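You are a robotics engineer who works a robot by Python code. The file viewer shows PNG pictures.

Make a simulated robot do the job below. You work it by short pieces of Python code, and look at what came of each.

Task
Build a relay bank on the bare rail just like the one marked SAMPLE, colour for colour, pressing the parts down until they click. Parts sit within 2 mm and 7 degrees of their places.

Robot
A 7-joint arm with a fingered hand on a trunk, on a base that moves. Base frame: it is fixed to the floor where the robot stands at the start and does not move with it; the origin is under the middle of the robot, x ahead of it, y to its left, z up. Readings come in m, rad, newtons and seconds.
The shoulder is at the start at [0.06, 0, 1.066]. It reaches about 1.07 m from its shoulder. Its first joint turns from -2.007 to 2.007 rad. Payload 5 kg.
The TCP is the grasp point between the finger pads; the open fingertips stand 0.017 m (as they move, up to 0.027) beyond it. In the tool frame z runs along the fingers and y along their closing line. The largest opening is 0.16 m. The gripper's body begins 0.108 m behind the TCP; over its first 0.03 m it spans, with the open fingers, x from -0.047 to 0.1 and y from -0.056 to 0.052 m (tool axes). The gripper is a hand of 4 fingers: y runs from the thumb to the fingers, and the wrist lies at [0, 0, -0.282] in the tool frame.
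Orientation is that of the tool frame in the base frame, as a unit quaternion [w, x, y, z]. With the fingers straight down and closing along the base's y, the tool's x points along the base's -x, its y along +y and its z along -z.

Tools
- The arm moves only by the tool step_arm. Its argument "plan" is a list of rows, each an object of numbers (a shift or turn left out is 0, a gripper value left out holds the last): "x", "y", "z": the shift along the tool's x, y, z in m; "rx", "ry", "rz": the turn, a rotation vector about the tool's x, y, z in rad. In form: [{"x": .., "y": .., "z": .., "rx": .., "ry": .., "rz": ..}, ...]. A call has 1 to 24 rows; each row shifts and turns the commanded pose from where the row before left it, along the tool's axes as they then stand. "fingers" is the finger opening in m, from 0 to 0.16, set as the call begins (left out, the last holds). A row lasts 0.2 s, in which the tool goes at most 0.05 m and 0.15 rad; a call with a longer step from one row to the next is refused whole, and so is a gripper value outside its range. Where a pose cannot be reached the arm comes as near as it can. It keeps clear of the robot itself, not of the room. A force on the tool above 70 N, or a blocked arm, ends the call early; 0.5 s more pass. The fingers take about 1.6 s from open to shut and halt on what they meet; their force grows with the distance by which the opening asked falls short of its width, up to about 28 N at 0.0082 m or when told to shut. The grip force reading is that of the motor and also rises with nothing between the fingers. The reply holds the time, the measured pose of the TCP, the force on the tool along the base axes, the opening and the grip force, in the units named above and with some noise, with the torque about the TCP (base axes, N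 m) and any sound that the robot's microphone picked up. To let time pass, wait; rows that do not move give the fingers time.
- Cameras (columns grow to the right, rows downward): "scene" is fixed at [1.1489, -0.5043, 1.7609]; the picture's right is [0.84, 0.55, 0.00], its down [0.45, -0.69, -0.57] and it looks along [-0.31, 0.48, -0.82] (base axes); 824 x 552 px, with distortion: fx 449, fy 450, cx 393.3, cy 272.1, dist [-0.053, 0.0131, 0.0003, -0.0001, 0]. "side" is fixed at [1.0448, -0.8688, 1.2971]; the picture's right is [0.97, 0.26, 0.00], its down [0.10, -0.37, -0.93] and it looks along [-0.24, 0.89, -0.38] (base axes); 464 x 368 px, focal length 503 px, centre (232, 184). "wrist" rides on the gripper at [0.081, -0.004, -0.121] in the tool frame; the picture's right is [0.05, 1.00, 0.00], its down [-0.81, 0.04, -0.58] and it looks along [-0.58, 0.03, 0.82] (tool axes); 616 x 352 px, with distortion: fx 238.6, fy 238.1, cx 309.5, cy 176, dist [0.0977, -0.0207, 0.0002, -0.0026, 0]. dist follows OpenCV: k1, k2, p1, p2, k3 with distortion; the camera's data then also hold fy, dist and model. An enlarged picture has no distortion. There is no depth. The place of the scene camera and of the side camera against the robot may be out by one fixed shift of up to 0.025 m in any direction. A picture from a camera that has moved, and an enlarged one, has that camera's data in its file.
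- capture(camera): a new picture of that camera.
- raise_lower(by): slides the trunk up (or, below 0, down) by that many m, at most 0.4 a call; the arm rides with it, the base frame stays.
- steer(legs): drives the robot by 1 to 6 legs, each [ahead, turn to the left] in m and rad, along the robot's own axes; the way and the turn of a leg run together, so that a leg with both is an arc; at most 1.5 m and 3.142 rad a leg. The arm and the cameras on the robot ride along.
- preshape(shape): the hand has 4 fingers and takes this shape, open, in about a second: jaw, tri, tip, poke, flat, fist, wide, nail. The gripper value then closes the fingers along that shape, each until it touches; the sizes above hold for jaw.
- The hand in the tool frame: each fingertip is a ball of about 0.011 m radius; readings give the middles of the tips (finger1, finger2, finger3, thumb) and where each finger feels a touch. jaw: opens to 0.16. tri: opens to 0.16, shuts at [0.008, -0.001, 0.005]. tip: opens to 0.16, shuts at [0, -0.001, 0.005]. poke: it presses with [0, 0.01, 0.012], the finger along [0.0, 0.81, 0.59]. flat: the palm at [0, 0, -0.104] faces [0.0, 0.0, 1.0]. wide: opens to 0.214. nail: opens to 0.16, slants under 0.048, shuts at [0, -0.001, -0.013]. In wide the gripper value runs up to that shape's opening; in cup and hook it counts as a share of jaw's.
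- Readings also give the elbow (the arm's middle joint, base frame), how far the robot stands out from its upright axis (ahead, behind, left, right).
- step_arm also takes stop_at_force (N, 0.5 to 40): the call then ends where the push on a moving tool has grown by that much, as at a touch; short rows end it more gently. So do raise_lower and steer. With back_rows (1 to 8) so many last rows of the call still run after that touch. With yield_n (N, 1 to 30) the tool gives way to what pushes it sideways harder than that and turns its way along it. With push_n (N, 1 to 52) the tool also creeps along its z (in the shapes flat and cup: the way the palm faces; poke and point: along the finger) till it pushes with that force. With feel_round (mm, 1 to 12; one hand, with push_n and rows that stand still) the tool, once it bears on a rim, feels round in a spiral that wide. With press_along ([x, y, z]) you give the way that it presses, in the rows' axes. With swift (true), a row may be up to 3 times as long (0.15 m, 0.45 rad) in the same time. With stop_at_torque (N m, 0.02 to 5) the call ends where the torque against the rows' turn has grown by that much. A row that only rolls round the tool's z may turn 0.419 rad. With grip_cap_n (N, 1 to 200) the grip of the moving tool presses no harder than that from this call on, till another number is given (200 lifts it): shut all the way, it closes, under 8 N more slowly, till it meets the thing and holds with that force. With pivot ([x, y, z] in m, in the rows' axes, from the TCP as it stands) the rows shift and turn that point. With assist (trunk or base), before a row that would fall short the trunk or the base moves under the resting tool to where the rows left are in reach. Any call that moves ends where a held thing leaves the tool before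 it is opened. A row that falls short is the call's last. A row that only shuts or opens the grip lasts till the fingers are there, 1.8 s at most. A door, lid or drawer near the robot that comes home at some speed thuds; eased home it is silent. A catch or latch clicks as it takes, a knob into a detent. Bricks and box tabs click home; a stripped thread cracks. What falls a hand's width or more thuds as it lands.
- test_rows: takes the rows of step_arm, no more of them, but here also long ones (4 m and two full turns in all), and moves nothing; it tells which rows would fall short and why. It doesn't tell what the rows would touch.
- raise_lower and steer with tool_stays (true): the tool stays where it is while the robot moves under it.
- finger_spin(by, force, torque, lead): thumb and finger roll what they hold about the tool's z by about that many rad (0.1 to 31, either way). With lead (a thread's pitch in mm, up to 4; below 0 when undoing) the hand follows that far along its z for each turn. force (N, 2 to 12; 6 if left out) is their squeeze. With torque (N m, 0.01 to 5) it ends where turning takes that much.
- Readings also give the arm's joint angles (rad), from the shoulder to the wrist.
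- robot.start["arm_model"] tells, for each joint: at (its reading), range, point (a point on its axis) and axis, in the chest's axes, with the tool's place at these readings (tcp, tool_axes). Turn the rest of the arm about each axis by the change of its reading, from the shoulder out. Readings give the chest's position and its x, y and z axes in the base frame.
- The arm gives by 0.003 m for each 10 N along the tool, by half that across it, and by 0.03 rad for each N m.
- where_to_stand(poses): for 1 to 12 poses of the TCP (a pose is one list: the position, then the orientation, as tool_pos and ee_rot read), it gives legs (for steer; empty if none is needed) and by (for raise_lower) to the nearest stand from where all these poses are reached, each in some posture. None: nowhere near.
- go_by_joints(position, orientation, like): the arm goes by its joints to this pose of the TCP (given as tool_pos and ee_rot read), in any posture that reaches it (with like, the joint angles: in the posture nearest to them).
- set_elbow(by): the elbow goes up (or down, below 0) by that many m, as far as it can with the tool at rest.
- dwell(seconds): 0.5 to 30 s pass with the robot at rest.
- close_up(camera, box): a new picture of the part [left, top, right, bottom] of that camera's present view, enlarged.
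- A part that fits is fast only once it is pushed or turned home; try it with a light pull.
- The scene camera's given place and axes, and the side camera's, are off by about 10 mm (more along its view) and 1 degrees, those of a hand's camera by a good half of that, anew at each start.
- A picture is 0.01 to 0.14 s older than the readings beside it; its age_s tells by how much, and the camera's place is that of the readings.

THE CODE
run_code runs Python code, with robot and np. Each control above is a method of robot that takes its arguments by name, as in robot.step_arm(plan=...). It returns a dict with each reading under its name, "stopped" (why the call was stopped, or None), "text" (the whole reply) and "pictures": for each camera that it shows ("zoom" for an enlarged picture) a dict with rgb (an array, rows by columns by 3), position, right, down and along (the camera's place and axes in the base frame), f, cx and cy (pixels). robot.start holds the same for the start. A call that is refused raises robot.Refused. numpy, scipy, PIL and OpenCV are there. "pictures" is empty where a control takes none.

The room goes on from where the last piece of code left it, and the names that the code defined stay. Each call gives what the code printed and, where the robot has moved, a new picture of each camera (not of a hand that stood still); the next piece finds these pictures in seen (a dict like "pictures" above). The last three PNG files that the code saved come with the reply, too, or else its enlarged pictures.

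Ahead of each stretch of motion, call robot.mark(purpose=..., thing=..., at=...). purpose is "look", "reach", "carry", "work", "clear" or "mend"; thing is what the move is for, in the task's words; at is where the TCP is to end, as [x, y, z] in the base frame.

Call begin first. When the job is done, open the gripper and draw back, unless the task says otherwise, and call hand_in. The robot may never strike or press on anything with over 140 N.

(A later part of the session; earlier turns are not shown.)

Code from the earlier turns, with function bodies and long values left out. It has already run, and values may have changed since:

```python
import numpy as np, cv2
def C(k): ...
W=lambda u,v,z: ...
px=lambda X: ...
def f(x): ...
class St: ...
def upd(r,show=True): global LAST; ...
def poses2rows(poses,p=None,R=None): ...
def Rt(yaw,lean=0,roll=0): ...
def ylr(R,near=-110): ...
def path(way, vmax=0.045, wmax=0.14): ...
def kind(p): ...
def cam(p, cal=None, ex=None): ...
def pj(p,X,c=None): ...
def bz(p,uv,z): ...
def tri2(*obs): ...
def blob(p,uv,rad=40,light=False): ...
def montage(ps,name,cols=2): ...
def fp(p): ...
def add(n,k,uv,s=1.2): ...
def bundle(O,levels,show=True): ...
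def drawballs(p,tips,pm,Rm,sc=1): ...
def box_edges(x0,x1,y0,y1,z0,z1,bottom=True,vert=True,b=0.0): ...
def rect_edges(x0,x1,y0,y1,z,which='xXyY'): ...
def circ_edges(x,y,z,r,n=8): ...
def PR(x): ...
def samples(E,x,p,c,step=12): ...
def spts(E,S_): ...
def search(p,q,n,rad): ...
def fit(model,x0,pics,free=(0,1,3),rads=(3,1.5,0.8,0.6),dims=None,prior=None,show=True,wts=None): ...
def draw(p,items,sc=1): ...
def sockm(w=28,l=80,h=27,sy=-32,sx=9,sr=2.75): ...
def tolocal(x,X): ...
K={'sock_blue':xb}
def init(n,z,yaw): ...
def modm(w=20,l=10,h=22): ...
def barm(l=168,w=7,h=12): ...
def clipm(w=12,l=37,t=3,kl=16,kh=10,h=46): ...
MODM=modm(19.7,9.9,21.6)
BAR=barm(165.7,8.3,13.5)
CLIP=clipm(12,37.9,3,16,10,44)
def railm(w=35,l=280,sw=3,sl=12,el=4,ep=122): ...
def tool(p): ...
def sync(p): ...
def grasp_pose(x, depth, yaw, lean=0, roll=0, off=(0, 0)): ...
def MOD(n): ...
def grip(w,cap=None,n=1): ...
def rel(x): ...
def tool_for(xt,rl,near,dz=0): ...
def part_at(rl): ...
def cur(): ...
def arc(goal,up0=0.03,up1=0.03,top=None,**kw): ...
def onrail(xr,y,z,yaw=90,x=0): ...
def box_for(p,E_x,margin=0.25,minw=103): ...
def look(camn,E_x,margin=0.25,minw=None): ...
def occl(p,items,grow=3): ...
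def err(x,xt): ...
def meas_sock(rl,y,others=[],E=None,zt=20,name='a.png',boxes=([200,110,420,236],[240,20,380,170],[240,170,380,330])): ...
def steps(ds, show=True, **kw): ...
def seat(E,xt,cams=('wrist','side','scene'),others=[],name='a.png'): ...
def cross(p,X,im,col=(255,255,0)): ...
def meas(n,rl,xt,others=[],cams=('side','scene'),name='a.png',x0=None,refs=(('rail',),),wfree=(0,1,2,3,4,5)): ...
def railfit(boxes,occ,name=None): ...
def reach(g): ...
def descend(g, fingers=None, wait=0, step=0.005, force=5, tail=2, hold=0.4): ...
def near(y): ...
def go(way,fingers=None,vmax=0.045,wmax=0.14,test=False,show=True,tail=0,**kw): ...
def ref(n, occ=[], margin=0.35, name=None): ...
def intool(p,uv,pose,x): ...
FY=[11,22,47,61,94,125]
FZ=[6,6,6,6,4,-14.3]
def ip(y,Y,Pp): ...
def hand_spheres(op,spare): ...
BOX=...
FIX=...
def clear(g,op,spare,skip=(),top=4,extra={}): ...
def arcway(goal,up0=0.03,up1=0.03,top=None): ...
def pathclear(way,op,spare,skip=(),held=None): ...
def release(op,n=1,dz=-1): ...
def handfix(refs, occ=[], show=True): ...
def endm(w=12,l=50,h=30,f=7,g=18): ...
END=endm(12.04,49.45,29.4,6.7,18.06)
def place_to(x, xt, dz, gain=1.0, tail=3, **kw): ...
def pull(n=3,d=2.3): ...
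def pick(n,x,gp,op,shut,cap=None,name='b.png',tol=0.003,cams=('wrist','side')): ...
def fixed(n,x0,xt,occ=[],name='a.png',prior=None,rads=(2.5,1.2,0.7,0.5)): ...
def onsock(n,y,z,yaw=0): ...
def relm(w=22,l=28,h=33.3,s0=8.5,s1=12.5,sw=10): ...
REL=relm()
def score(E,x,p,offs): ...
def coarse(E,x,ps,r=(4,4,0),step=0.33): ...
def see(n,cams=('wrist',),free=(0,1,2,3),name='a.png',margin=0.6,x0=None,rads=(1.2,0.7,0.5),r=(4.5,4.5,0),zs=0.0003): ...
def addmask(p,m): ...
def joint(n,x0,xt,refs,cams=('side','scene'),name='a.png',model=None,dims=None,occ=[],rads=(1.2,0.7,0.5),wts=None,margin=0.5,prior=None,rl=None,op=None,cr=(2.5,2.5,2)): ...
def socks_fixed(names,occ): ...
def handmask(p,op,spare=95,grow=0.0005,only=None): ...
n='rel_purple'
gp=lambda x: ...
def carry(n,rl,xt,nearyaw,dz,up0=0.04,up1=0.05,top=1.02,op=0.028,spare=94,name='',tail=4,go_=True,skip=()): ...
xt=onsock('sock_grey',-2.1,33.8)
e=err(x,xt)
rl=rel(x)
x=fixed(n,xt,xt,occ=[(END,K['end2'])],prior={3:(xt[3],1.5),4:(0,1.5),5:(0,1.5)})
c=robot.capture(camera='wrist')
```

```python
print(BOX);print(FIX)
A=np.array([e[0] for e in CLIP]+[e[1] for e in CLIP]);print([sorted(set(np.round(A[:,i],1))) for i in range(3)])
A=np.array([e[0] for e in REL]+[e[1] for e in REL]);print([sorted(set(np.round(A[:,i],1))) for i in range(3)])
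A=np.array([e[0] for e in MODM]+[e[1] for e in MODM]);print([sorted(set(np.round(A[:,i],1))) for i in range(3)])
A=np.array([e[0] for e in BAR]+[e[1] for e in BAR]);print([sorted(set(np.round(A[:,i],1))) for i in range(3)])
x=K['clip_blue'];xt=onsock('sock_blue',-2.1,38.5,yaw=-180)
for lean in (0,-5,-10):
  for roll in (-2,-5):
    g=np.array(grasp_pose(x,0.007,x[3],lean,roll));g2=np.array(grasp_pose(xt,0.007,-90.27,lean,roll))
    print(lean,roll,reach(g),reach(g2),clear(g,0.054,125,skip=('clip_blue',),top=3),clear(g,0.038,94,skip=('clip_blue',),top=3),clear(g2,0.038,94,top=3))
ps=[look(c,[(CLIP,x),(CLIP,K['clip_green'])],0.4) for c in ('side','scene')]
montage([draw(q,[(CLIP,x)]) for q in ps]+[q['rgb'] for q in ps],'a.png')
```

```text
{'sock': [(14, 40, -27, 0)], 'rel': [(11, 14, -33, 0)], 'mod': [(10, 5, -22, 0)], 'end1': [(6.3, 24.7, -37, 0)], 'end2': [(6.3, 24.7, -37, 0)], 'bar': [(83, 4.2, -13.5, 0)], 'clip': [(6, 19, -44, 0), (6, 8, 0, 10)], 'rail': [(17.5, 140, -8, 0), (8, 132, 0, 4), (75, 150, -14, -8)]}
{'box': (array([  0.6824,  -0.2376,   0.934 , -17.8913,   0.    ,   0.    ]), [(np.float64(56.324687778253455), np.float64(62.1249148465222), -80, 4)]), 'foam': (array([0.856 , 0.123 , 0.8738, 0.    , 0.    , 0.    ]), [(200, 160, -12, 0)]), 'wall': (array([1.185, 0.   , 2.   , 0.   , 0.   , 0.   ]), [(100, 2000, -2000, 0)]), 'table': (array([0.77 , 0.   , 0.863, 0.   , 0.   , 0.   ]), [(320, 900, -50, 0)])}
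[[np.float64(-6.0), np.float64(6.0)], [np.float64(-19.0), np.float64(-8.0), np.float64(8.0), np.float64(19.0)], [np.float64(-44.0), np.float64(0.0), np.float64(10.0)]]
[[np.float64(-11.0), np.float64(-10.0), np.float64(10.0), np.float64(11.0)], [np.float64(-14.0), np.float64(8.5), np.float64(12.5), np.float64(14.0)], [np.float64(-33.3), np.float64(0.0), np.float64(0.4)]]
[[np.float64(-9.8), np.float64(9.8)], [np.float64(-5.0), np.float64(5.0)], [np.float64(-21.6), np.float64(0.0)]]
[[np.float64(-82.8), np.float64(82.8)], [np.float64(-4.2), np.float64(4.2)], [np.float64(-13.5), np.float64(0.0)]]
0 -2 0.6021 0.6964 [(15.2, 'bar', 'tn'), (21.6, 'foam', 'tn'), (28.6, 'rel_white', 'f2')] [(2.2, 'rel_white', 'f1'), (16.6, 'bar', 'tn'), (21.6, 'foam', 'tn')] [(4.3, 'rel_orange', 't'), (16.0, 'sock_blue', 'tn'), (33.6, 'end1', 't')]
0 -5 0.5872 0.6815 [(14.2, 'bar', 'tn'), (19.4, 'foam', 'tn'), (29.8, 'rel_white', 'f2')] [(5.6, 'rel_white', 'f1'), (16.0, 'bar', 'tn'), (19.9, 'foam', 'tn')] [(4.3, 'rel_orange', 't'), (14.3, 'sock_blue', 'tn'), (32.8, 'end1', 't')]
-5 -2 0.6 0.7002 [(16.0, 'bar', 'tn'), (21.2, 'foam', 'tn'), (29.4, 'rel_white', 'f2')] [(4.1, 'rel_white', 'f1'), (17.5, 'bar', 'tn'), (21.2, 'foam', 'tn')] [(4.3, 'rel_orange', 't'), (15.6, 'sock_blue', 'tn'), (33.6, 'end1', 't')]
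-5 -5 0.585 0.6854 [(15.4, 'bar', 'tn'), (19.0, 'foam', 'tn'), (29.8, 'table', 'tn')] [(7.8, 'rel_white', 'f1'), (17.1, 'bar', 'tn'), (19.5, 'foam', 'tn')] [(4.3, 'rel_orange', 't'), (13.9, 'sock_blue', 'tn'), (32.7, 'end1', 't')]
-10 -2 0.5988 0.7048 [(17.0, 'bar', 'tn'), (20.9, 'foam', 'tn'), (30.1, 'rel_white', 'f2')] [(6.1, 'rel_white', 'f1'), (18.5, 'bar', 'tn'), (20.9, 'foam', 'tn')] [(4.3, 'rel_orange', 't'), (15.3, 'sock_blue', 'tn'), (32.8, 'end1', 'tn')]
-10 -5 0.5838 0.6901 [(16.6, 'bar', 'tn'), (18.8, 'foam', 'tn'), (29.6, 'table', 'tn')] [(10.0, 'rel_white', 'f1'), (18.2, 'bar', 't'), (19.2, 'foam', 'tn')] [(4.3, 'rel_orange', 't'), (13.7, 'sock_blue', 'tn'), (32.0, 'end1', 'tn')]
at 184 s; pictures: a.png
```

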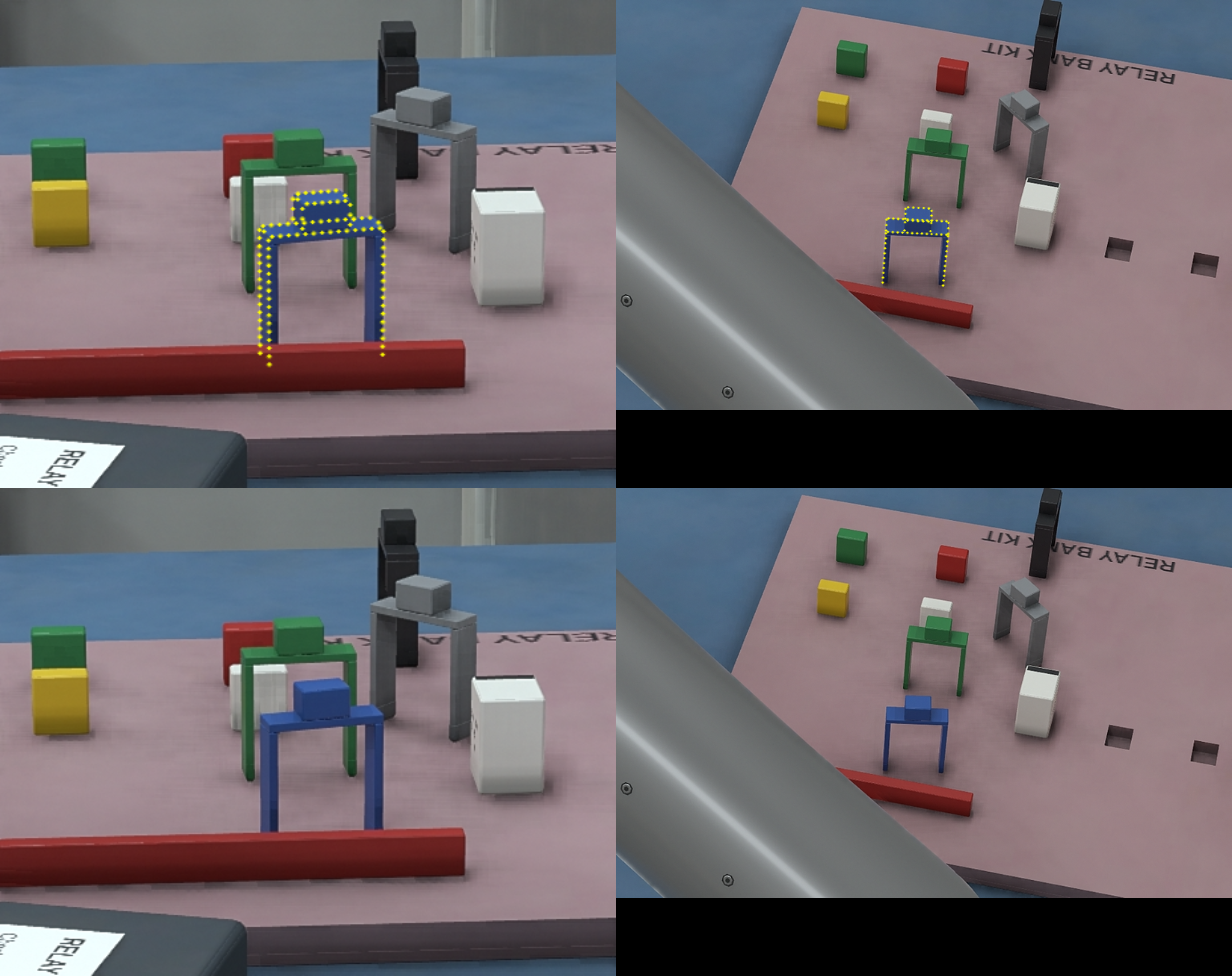

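```python
def reachfor(n,gp,op,name,hov=0.026,up0=0.035,up1=0.025,top=1.02,cams=('wrist','side'),x0=None,fingers=None,spare=125):
    x0=K[n] if x0 is None else x0
    g=gp(x0);g[2]+=hov;way=arcway(g,up0,up1,top=top)
    pc=pathclear(way,op,spare);print(pc,[reach(q) for q in way]);t=go(way,test=True);print(t[:200])
    assert 'every row is in reach' in t and pc[0][0]>2
    robot.mark(purpose='reach',thing=name,at=list(W(*gp(x0)[:3])))
    r=go(way,tail=2,fingers=fingers)
    x=see(n,cams,x0=x0);print('to grasp',np.round(gp(x)-cur(),4));return x
def letgo(name,op,dz=-2):
    c=cur();robot.mark(purpose='clear',thing=name,at=list(W(c[0],c[1],c[2]+0.035)));return release(op,dz=dz)
n='clip_blue'
gp=lambda x:np.array(grasp_pose(x,0.007,x[3],-10,-3))
letgo('purple relay',0.054)
x=reachfor(n,gp,0.054,'blue clip',hov=0.024,up0=0.05)
```

```text
sync shift mm [0.  0.  2.2] pose [ 0.8989 -0.3841  0.9288] [-89.91  -8.3   -1.78]
[(12.1, 'rel_purple', 'f2'), (13.1, 'clip_blue', 't'), (15.2, 'sock_grey', 'tn'), (33.1, 'sock_green', 'tn'), (34.2, 'bar', 'tn')] [0.7495, 0.6492, 0.5965, 0.5946]
every row is in reach
fingertips at the last pose, as now bent (base frame): [[0.821, 0.373, 0.956], [0.767, 0.312, 0.935], [0.847, 0.32, 0.944], [0.703, 0.276, 0.934]]
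t 187.8 uvz [0.7923 0.0364 0.9412] meas-cmd mm [ 2.4 -2.4  1.3] rot mrad [-5.6  1.1 -7.5] F [0.9, 0.1, -0.2] M [0.02, -0.02, 0.02] open 0.054 grip 0.0 stop None
   q [-0.19, 0.705, 0.131, 1.614, -0.119, 0.902, -0.284] chest z 1.185 tips [[0.0293, 0.1229, -0.0129], [0.0001, 0.0375, 0.0067], [-0.0297, 0.1238, -0.0149], [-0.0007, -0.0406, 0.0044]]
    ['mean force: [-0.11, 0.25, -0.09]', "joints allow a turn about the tool's z of: [4.712, -3.316]"]
sync shift mm [0.5 0.1 0.2] pose [0.7904 0.0389 0.9401] [-79.94  -9.77  -2.81]
fit [0.789  0.0397 0.9162] [-78.55   0.     0.  ] dims None sd [0.04 0.08 0.22 0.18] n [108] inl 0.86
clip_blue moved [ 0.16  0.18 -1.7   0.91  0.    0.  ]
to grasp [-0.0003  0.0001 -0.0259  1.3927 -0.2318 -0.1866]
at 188 s; pictures: scene, wrist, side, a.png
```

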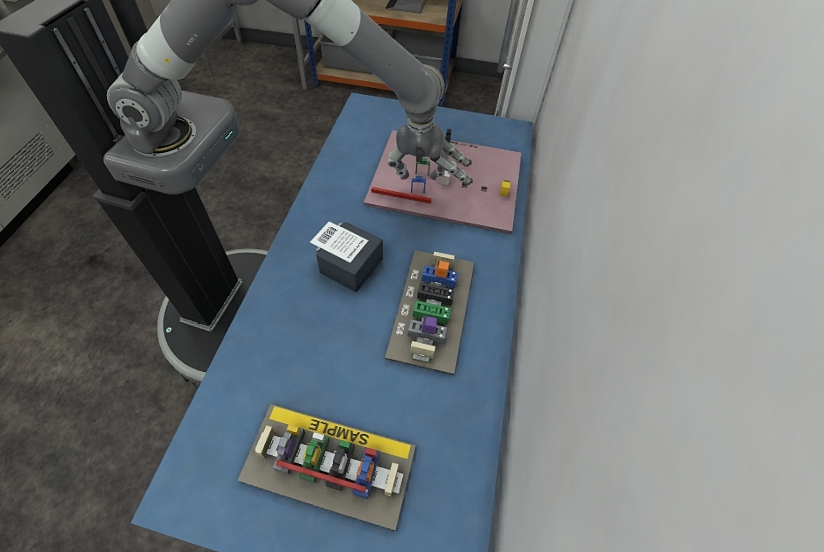

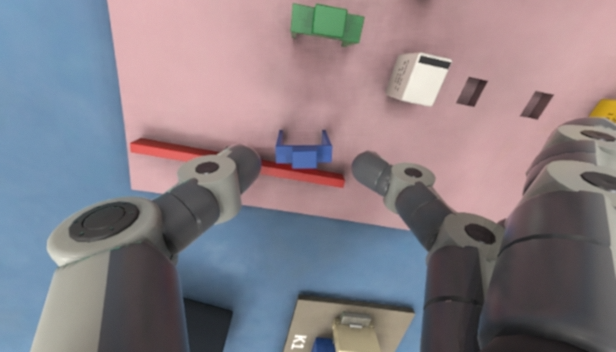

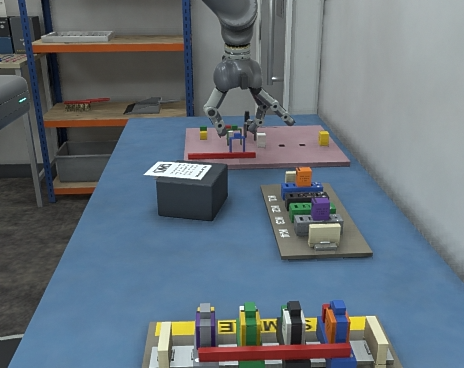

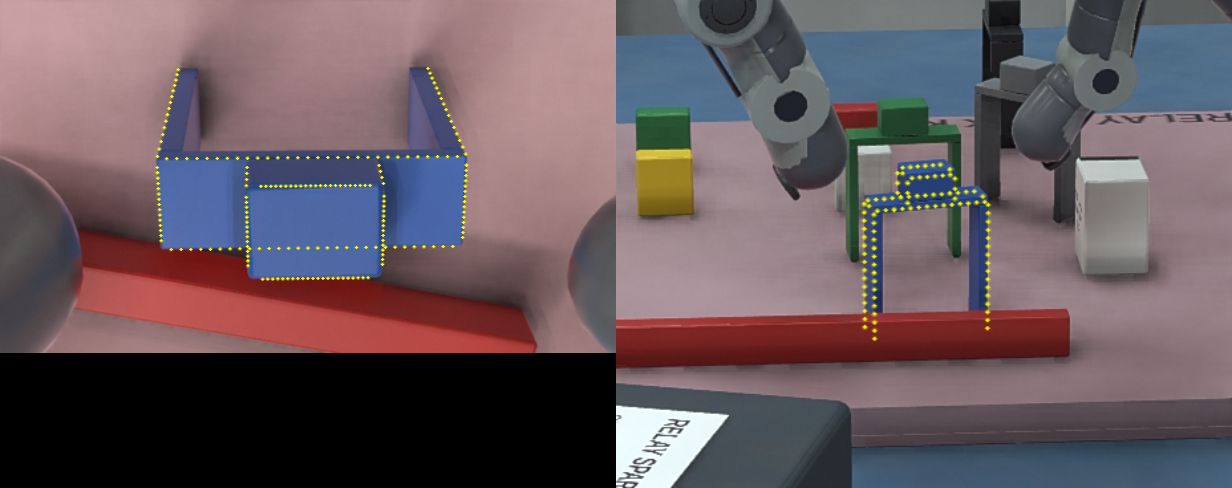

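```python
x[2]=0.917
x,rl=pick(n,x,gp,0.054,0.025)
```

```text
t 189.7 uvz [0.7916 0.0387 0.9152] meas-cmd mm [ 1.5 -0.3  0.2] rot mrad [ 5.8 -3.1  5.6] F [-0.5, 0.1, -0.7] M [0.0, 0.01, 0.02] open 0.054 grip 0.0 stop None
   q [-0.178, 0.747, 0.147, 1.623, -0.101, 0.845, -0.307] chest z 1.185 tips [[0.0293, 0.1229, -0.0129], [0.0001, 0.0375, 0.0067], [-0.0297, 0.1238, -0.0149], [-0.0007, -0.0406, 0.0044]]
    ['mean force: [0.07, -0.2, 0.05]', "joints allow a turn about the tool's z of: [4.538, -3.316]"]
sync shift mm [ 0.1 -0.5  1.2] pose [0.7902 0.0385 0.9162] [-78.05 -10.18  -3.22]
fit [0.79   0.0378 0.9183] [-78.34   0.     0.  ] dims None sd [0.04 0.08 0.17 0.17] n [106] inl 0.88
clip_blue moved [ 1.02 -1.87  0.43  0.21  0.    0.  ]
to go [ 0.0009 -0.0014  0.0001 -0.2914  0.1841  0.2152]
t 191.4 uvz [0.7899 0.0363 0.9142] meas-cmd mm [-1.2 -0.8 -2.1] rot mrad [ 1.1 -1.5 -2.4] F [-0.1, -0.2, -0.2] M [0.0, 0.03, -0.02] open 0.0344 grip 28.0 stop None
   q [-0.175, 0.747, 0.147, 1.623, -0.101, 0.845, -0.311] chest z 1.185 tips [[0.0301, 0.111, -0.0041], [0.0003, 0.0253, 0.0049], [-0.0296, 0.1129, -0.0052], [0.0003, -0.028, 0.0033]]
    ['mean force: [-0.01, -0.07, 0.06]', 'touch: [-, [-0.0005, 0.0179, 0.0052], -, [-0.0004, -0.0194, 0.0041]]', "joints allow a turn about the tool's z of: [4.538, -3.316]"]
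sync shift mm [-0.4  1.7 -1.7] pose [0.7907 0.0388 0.9146] [-78.02 -10.28  -3.16]
fit [0.79   0.0392 0.9175] [-78.38   0.79  -0.51] dims None sd [0.06 0.1  0.23 0.15 0.24 0.14] n [103] inl 0.83
clip_blue moved [-0.02  1.41 -0.86 -0.04  0.79 -0.51]
(array([ 0.001 , -0.0005, -0.0027]), array([[-0.986 , -0.0042,  0.1669],
       [ 0.003 ,  0.9991,  0.0428],
       [-0.1669,  0.0427, -0.985 ]]))
at 191 s; pictures: scene, wrist, side, b.png
```

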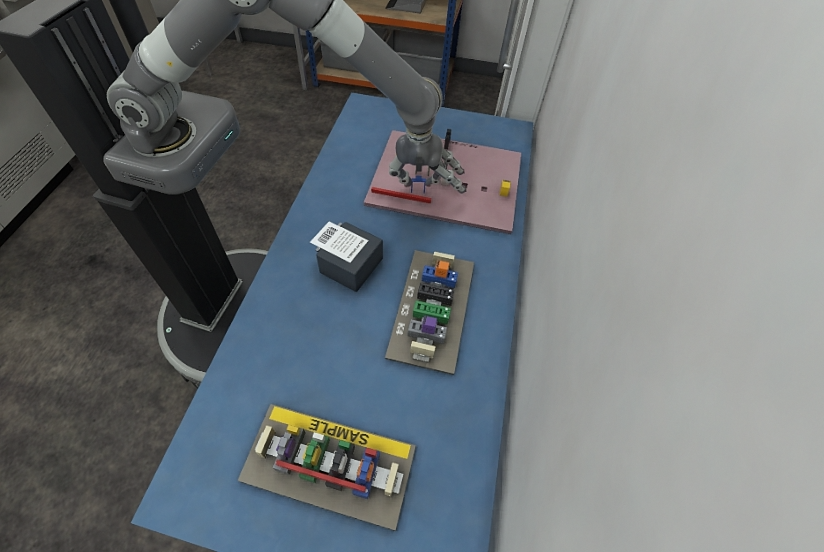

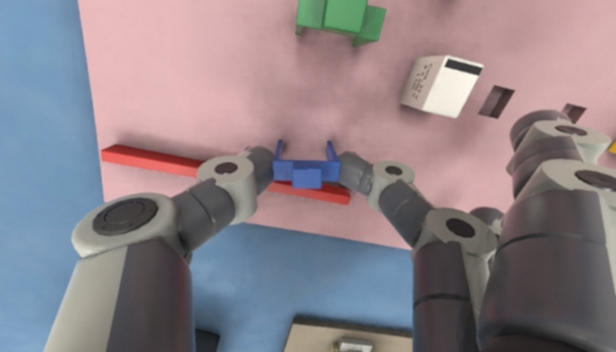

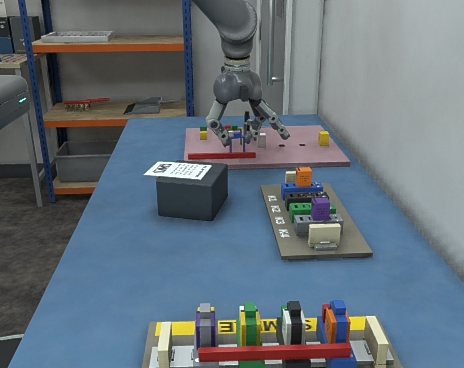

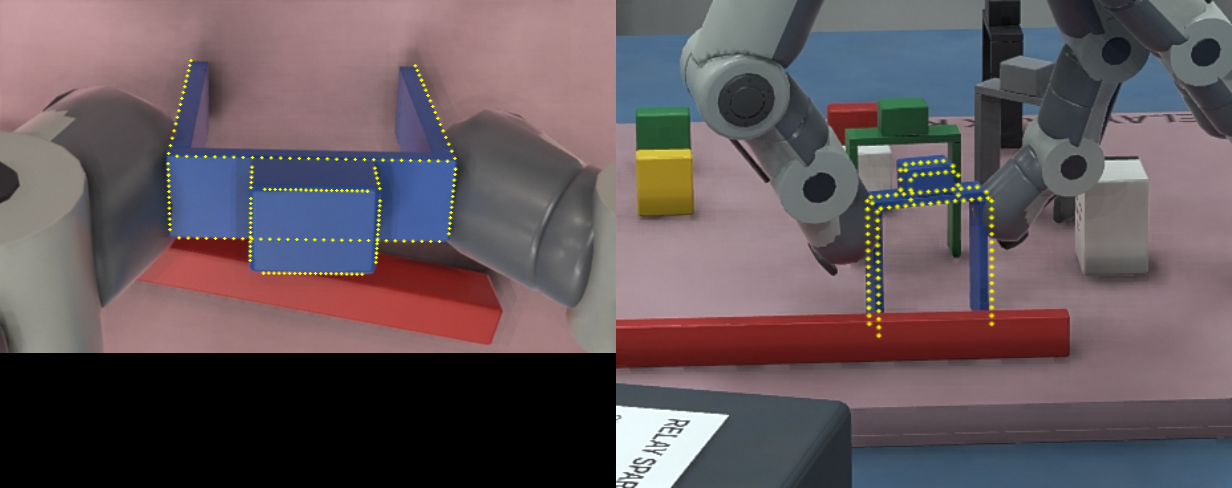

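```python
xt=onsock('sock_blue',-2.15,38.5,yaw=-180)
r=carry(n,rl,xt,-90,0.047,up0=0.04,up1=0.012,top=1.0,op=0.038,name='blue clip')
x=joint(n,None,xt,['sock_blue','sock_black','rel_orange'],rl=rl,op=0.038)
```

```text
goal [  0.9012  -0.2339   0.9812 -90.0237  -9.6076  -2.4876] [(11.5, 'rel_white', 'f1'), (20.0, 'bar', 'tn'), (24.8, 'foam', 'tn'), (32.7, 'rel_orange', 'tn'), (61.2, 'sock_blue', 'tn')] [0.5969, 0.6409, 0.7066, 0.7053]
every row is in reach
fingertips at the last pose, as now bent (base frame): [[1.024, 0.132, 0.995], [0.953, 0.079, 0.977], [1.044, 0.076, 0.986], [0.901, 0.061, 0.977]]
t 194.4 uvz [ 0.8994 -0.2355  0.981 ] meas-cmd mm [-1.8 -1.6 -0.2] rot mrad [-5.6  0.4 -4. ] F [0.3, 0.1, -0.4] M [-0.01, 0.01, -0.01] open 0.0341 grip 27.6 stop None
   q [0.157, 0.906, 0.045, 1.112, -0.225, 1.325, -0.637] chest z 1.185 tips [[0.0302, 0.0936, 0.0042], [0.0, 0.0247, 0.0046], [-0.0301, 0.1005, 0.0029], [0.0003, -0.028, 0.0033]]
    ['mean force: [0.22, 0.11, -0.64]', 'touch: [-, [0.0006, 0.0181, 0.0045], -, [0.0002, -0.0195, 0.0034]]', "joints allow a turn about the tool's z of: [4.887, -2.618]"]
sync shift mm [-1.6 -0.6  1.8] pose [ 0.8996 -0.2345  0.983 ] [-90.1   -9.39  -2.37]
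handfix [ 0.18 -0.86  0.18  0.09  0.36 -0.07]
fit [ 0.8988 -0.232   0.9865] [-90.41  -0.56  -0.09] dims None sd [0.03 0.06 0.1  0.2  0.31 0.1 ] n [110, 54, 35] inl 0.92
predicted err [-1.71  0.73 48.55 -0.15 -0.58  0.19] 
joint err [-1.79  1.29 49.47 -0.14 -0.56 -0.09]
at 194 s; pictures: scene, wrist, side, a.png
```

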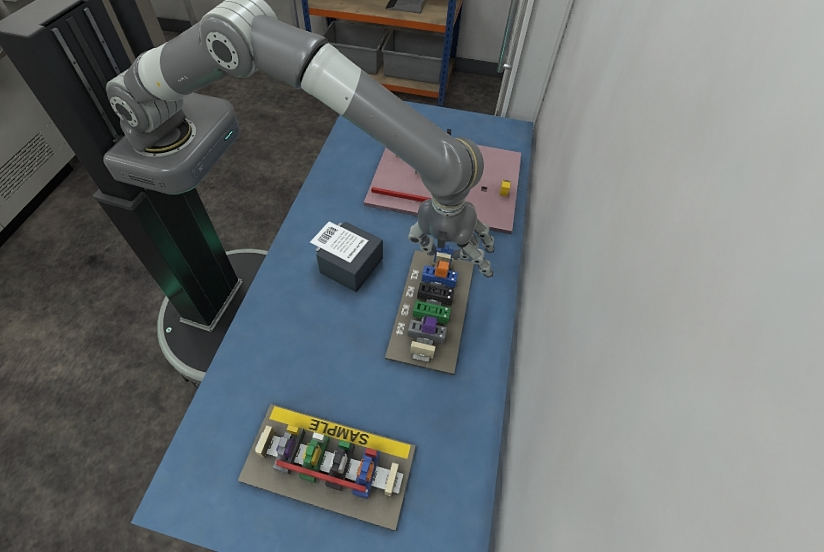

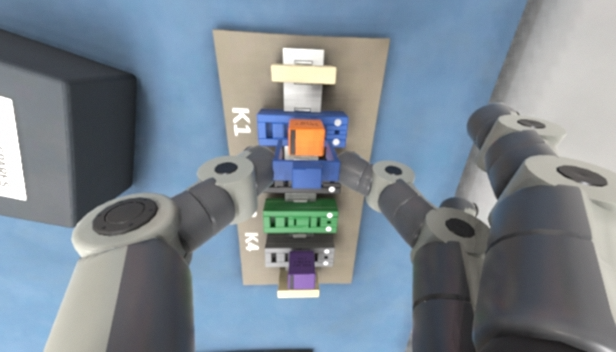

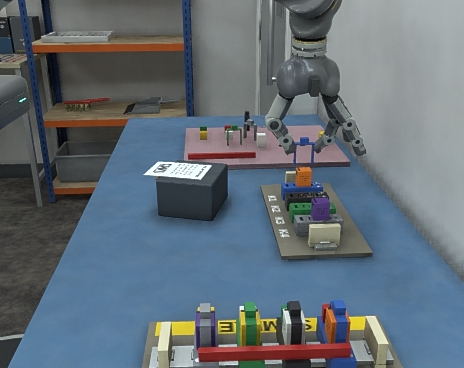

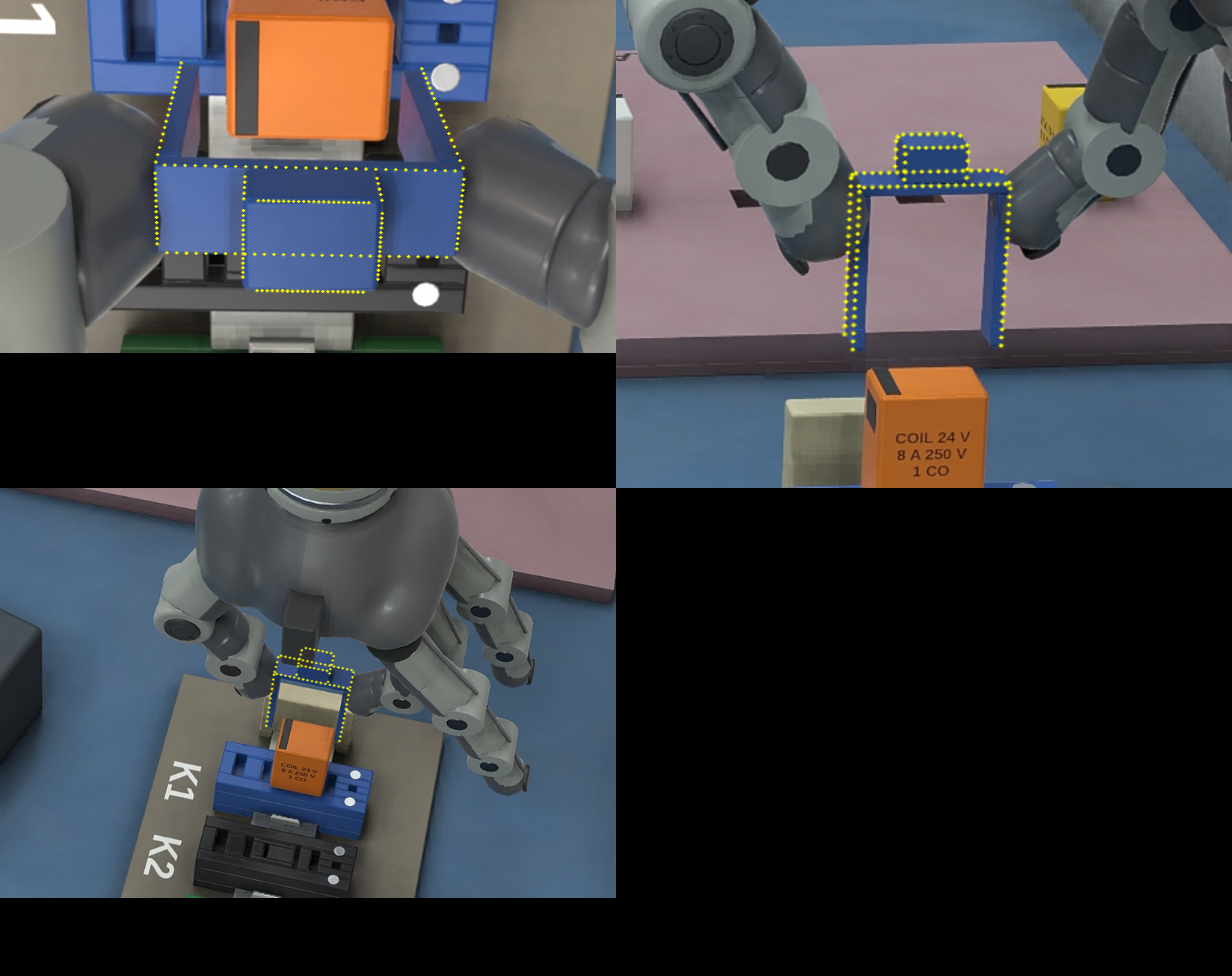

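```python
def tiperr(x,xt,h):
    a=np.array(x[:3])+PR(x)@np.array([0,0,-h/1000]);b=np.array(xt[:3])+PR(xt)@np.array([0,0,-h/1000]);return np.round((a-b)*1000,2)
e=tiperr(x,xt,30);print(e);rl=rel(x)
dz=e[2]-9.5
r=steps([(-e[0]*0.7,-e[1]*0.7,-2),(-e[0]*0.3,-e[1]*0.3,-3)]+[(0,0,-(dz-5)/8)]*8+[(0,0,0)]*3,stop_at_force=4)
x=joint(n,None,xt,['sock_blue','sock_black','sock_green'],rl=rl,op=0.038);print(tiperr(x,xt,44))
```

```text
[-1.74  1.   49.47]
t 197.2 uvz [ 0.9029 -0.2388  0.9418] meas-cmd mm [ 1.7 -4.6 -1. ] rot mrad [ 5.   0.6 -1.4] F [-0.3, -0.6, 0.0] M [0.01, 0.01, 0.0] open 0.034 grip 28.0 stop None
   q [0.162, 0.962, 0.051, 1.114, -0.201, 1.253, -0.623] chest z 1.185 tips [[0.0302, 0.0936, 0.0042], [0.0, 0.0247, 0.0046], [-0.0301, 0.1005, 0.0029], [0.0003, -0.028, 0.0033]]
    ['mean force: [-0.15, -0.16, -0.25]', 'touch: [-, [0.0001, 0.0176, 0.0045], -, [-0.0005, -0.0198, 0.004]]', "joints allow a turn about the tool's z of: [4.712, -2.618]"]
sync shift mm [ 0.4 -3.  -1.1] pose [ 0.9016 -0.2372  0.9417] [-90.22  -9.52  -2.33]
handfix [-0.21 -1.13 -0.85 -0.03 -0.29  0.03]
fit [ 0.901  -0.2352  0.9466] [-90.37  -0.08   0.02] dims None sd [0.03 0.04 0.07 0.18 0.3  0.11] n [109, 55, 32] inl 0.95
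predicted err [ 0.48 -1.81  9.59 -0.14  0.22 -0.16] 
joint err [ 0.45 -1.86  9.58 -0.1  -0.08  0.02]
[ 0.44 -1.92  9.58]
at 197 s; pictures: scene, wrist, side, a.png
```

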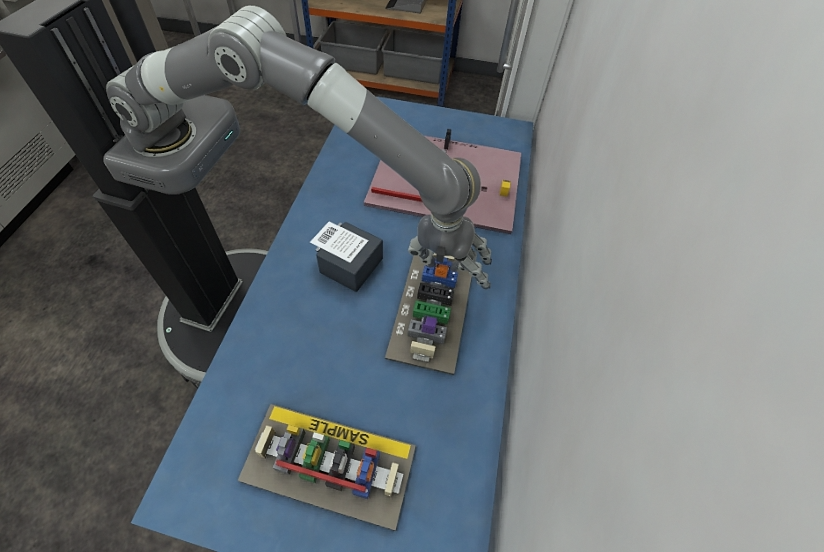

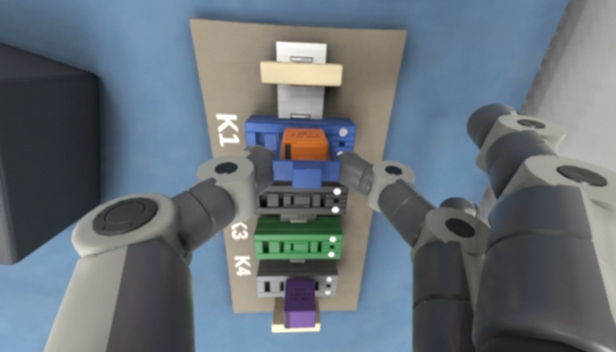

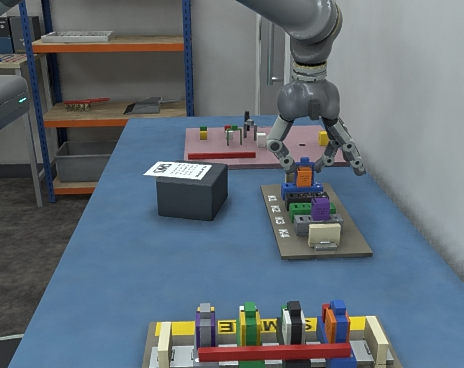

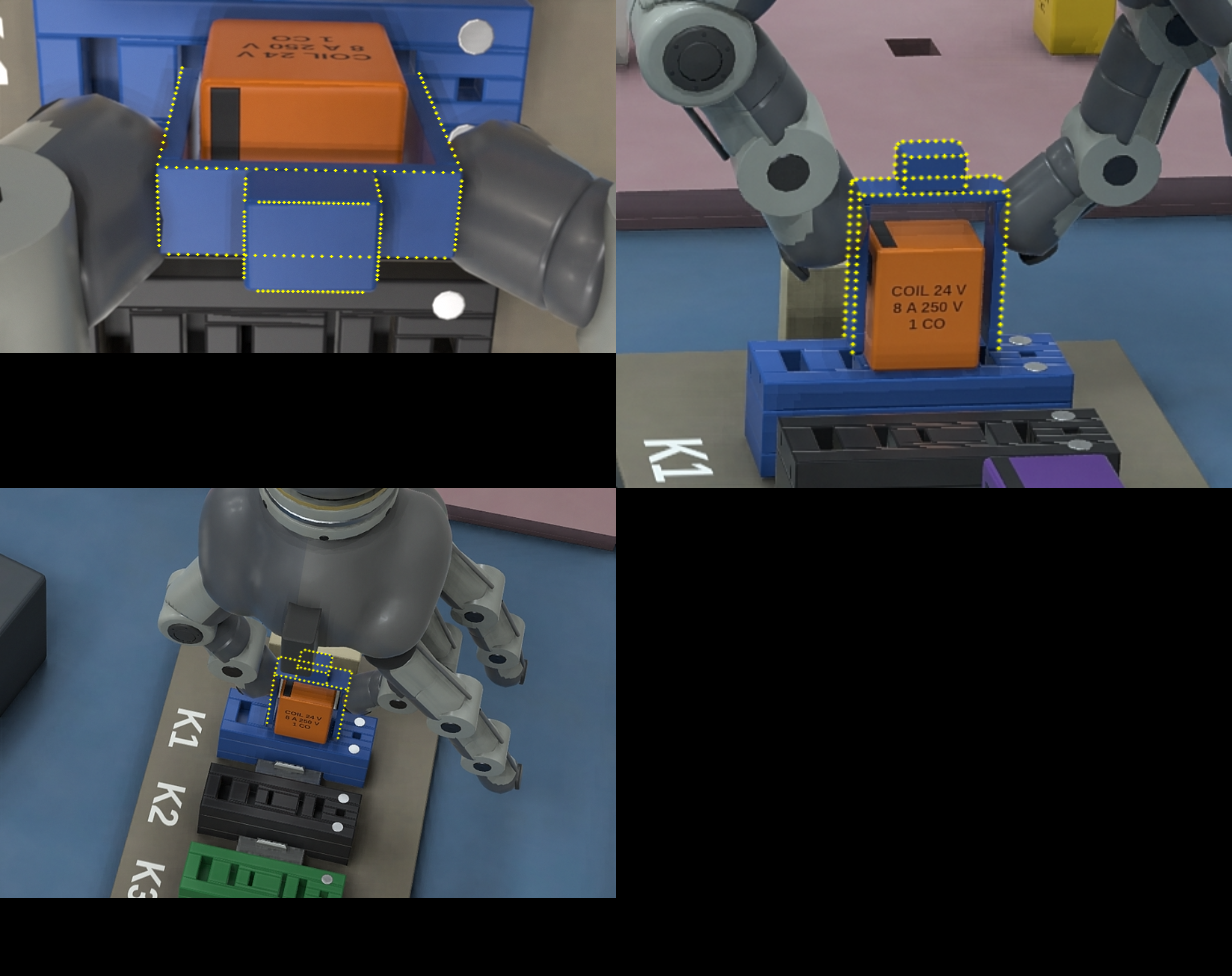

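```python
e=tiperr(x,xt,44);rl=rel(x)
r=steps([(-e[0],-e[1],-1.5)]+[(0,0,0)]*3)
x=joint(n,None,xt,['sock_blue','sock_black','sock_green'],rl=rl,op=0.038);print(tiperr(x,xt,44))
```

```text
t 198.1 uvz [ 0.9019 -0.2351  0.9407] meas-cmd mm [ 0.6 -0.8 -0.6] rot mrad [-8.3 -2.8 -1.4] F [-0.2, -0.3, 0.1] M [-0.01, 0.01, -0.04] open 0.034 grip 27.8 stop None
   q [0.159, 0.96, 0.051, 1.119, -0.199, 1.248, -0.62] chest z 1.185 tips [[0.0302, 0.0936, 0.0042], [0.0, 0.0247, 0.0046], [-0.0301, 0.1005, 0.0029], [0.0003, -0.028, 0.0033]]
    ['mean force: [0.16, 0.16, -0.27]', 'touch: [-, [-0.0008, 0.0179, 0.0054], -, [0.0001, -0.0199, 0.0039]]', "joints allow a turn about the tool's z of: [4.712, -2.618]"]
sync shift mm [-0.2 -0.3 -0.9] pose [ 0.9011 -0.2346  0.9404] [-90.21  -9.42  -2.29]
handfix [-0.37 -0.95 -0.67 -0.02 -0.37  0.03]
fit [ 0.9007 -0.2329  0.9452] [-90.37   0.07   0.04] dims None sd [0.03 0.04 0.06 0.18 0.29 0.1 ] n [109, 56, 33] inl 0.96
predicted err [ 0.12  0.47  8.18 -0.09 -0.11  0.07] 
joint err [ 0.12  0.42  8.15 -0.1   0.07  0.04]
[0.09 0.48 8.15]
at 198 s; pictures: scene, wrist, side, a.png
```

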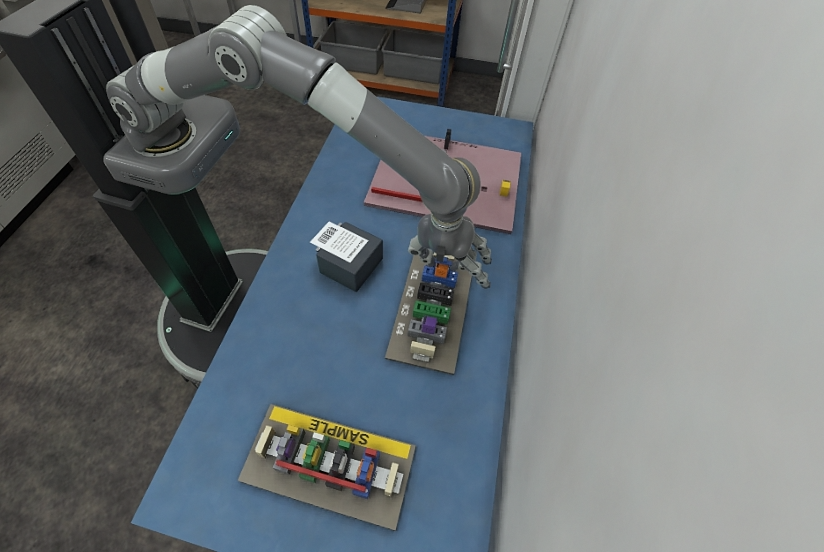

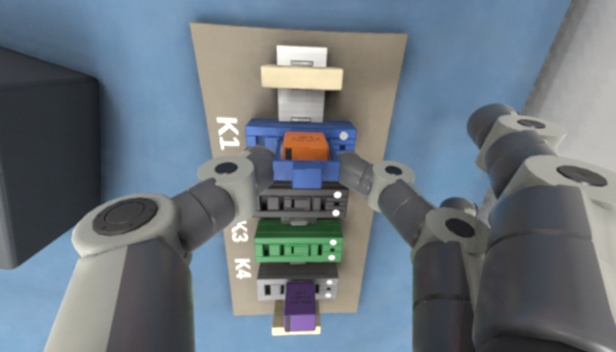

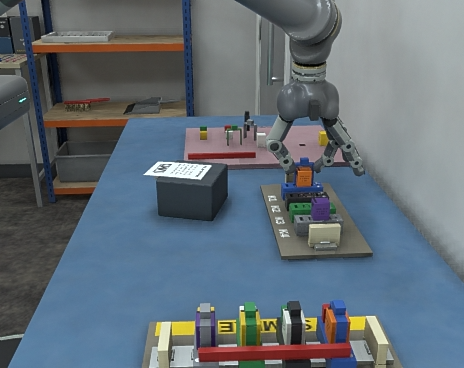

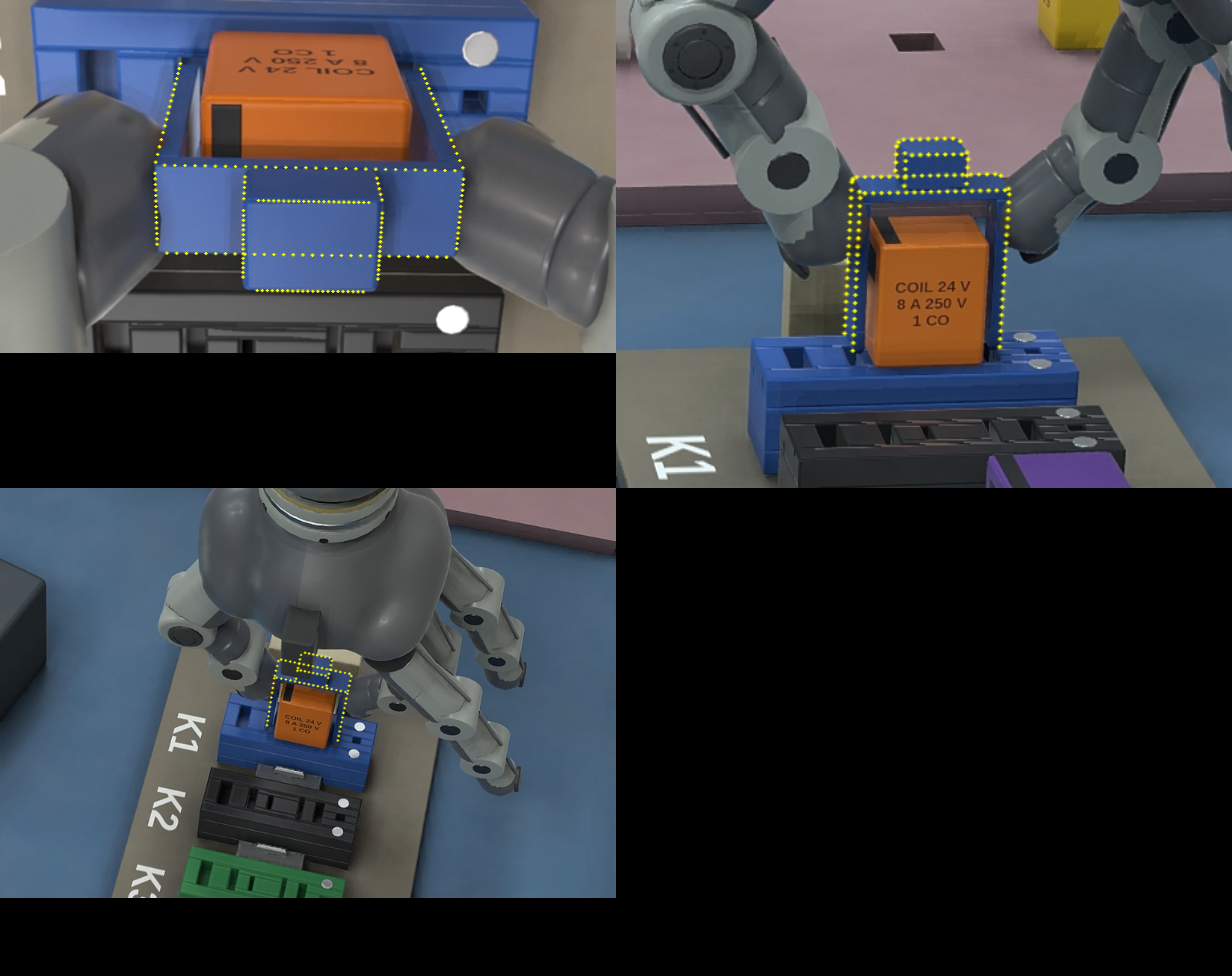

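```python
robot.mark(purpose='work',thing='blue clip',at=list(W(xt[0],xt[1],xt[2]-0.004)))
rl=rel(x)
r=steps([(-0.1,-0.25,-1),(0,0,-1.5),(0,0,-2)]+[(0,0.1,-2.2)]*8,stop_at_force=24)
x=joint(n,xt,xt,['sock_blue','sock_black','sock_green'],op=0.038,cr=(2,2,5));print(tiperr(x,xt,44))
```

```text
t 200.5 uvz [ 0.9003 -0.2352  0.9315] meas-cmd mm [-1.  -1.8 12.2] rot mrad [-3.7 -8.6 -0.5] F [-2.8, -2.2, 22.9] M [-0.01, 0.11, -0.02] open 0.0348 grip 28.6 stop None
   q [0.161, 0.976, 0.052, 1.122, -0.19, 1.22, -0.614] chest z 1.1855 tips [[0.0302, 0.0936, 0.0042], [0.0001, 0.0264, 0.0055], [-0.0301, 0.1005, 0.0029], [-0.0005, -0.0282, 0.0023]]
    ['touch: [-, [0.0, 0.0195, 0.0053], -, [-0.0001, -0.0191, 0.0027]]', "joints allow a turn about the tool's z of: [4.363, -2.618]", 'heard: snap']
sync shift mm [-1.2 -1.  10.5] pose [ 0.9001 -0.2344  0.9298] [-90.14  -9.48  -2.64]
handfix [-0.87  0.01 -1.37 -0.   -0.24  0.09]
fit [ 0.9006 -0.2337  0.9366] [-90.32   0.9    0.04] dims None sd [0.03 0.04 0.07 0.19 0.31 0.13] n [109, 55, 31] inl 0.93
predicted err [0. 0. 0. 0. 0. 0.] 
joint err [-0.03 -0.34 -0.4  -0.05  0.9   0.04]
[-0.06  0.35 -0.39]
at 201 s; pictures: scene, wrist, side, a.png
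```

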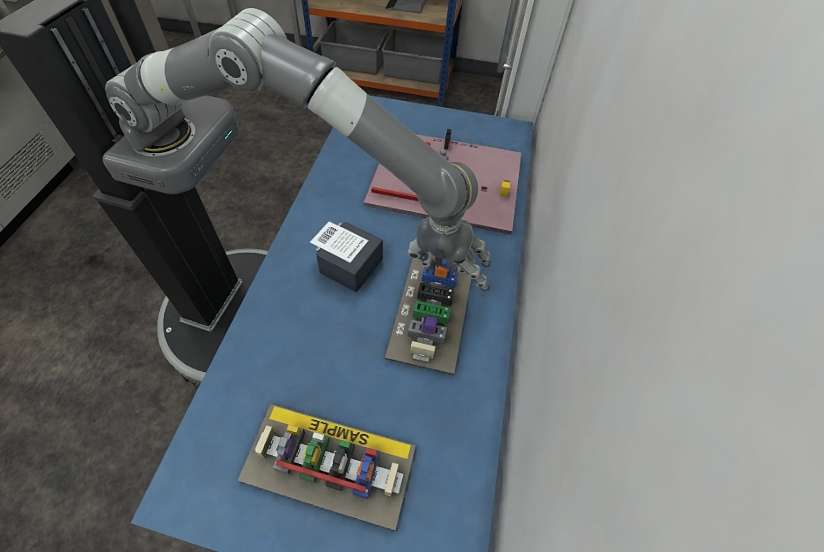

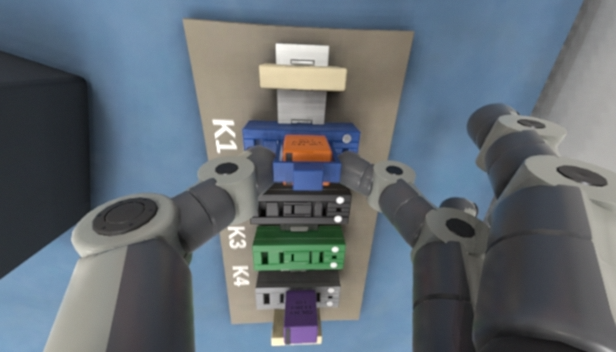

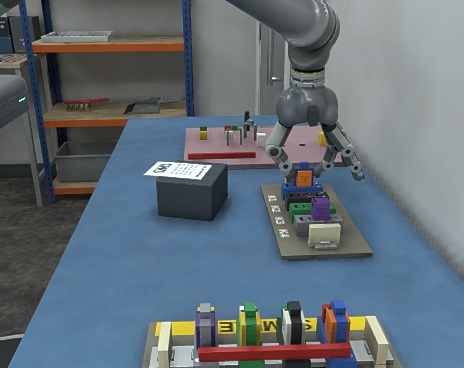

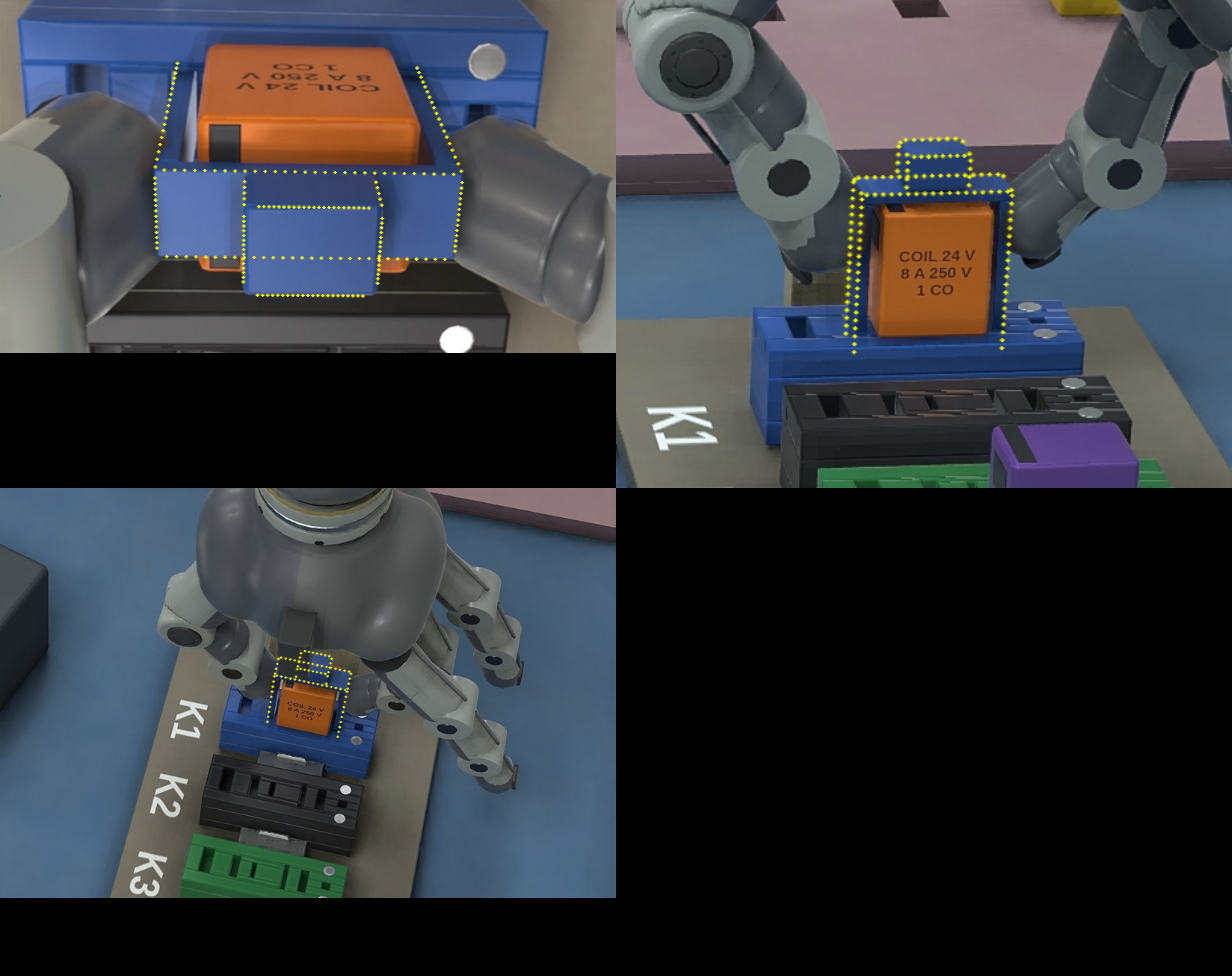

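```python
r=steps([(0,0,4)]*3+[(0,0,2)]*2+[(0,0,0)]*2)
x=joint(n,x,xt,['sock_blue','sock_black','sock_green'],op=0.038)
K[n]=np.r_[x[:3],-90.27,0,0]
for op in (0.04,0.03,0.02,0.008):
    X,rr,tg=hand_spheres(op,None);tg=np.array(tg)
    print(op,[(t,round(float((X[tg==t,2]+rr[tg==t]).max()*1000),1)) for t in ('f2','f2n','t','tn')])
print(FY,FZ)
```

```text
t 202.0 uvz [ 0.9014 -0.2354  0.9316] meas-cmd mm [  0.5  -0.9 -15.8] rot mrad [-8.7  3.8 -1.4] F [2.0, -2.0, -3.8] M [0.05, -0.05, -0.02] open 0.0344 grip 28.2 stop None
   q [0.161, 0.969, 0.052, 1.126, -0.194, 1.229, -0.614] chest z 1.1845 tips [[0.0302, 0.0936, 0.0042], [-0.0003, 0.0256, 0.0059], [-0.0301, 0.1005, 0.0029], [-0.0007, -0.0297, 0.0026]]
    ['mean force: [1.57, -1.77, -4.2]', 'touch: [-, [0.0001, 0.0193, 0.0054], -, [-0.0004, -0.0193, 0.0044]]', "joints allow a turn about the tool's z of: [4.712, -2.618]"]
sync shift mm [  0.4  -0.5 -14.8] pose [ 0.9013 -0.235   0.9326] [-90.14  -9.46  -2.38]
handfix [ 0.26 -0.97 -0.13  0.05 -0.23  0.03]
fit [ 0.9006 -0.2334  0.9367] [-90.38   0.64   0.09] dims None sd [0.03 0.04 0.07 0.21 0.3  0.12] n [109, 56, 31] inl 0.93
predicted err [-0.03 -0.34 -0.4  -0.05  0.9   0.04] 
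joint err [-0.01 -0.03 -0.28 -0.11  0.64  0.09]
0.04 [('f2', 16.5), ('f2n', 19.2), ('t', 16.0), ('tn', 19.3)]
0.03 [('f2', 16.5), ('f2n', 19.2), ('t', 16.0), ('tn', 19.5)]
0.02 [('f2', 16.5), ('f2n', 19.2), ('t', 16.0), ('tn', 19.6)]
0.008 [('f2', 16.5), ('f2n', 19.1), ('t', 16.0), ('tn', 19.6)]
[11, 22, 47, 61, 94, 125] [6, 6, 6, 6, 4, -14.3]
at 202 s; pictures: scene, wrist, side, a.png
```

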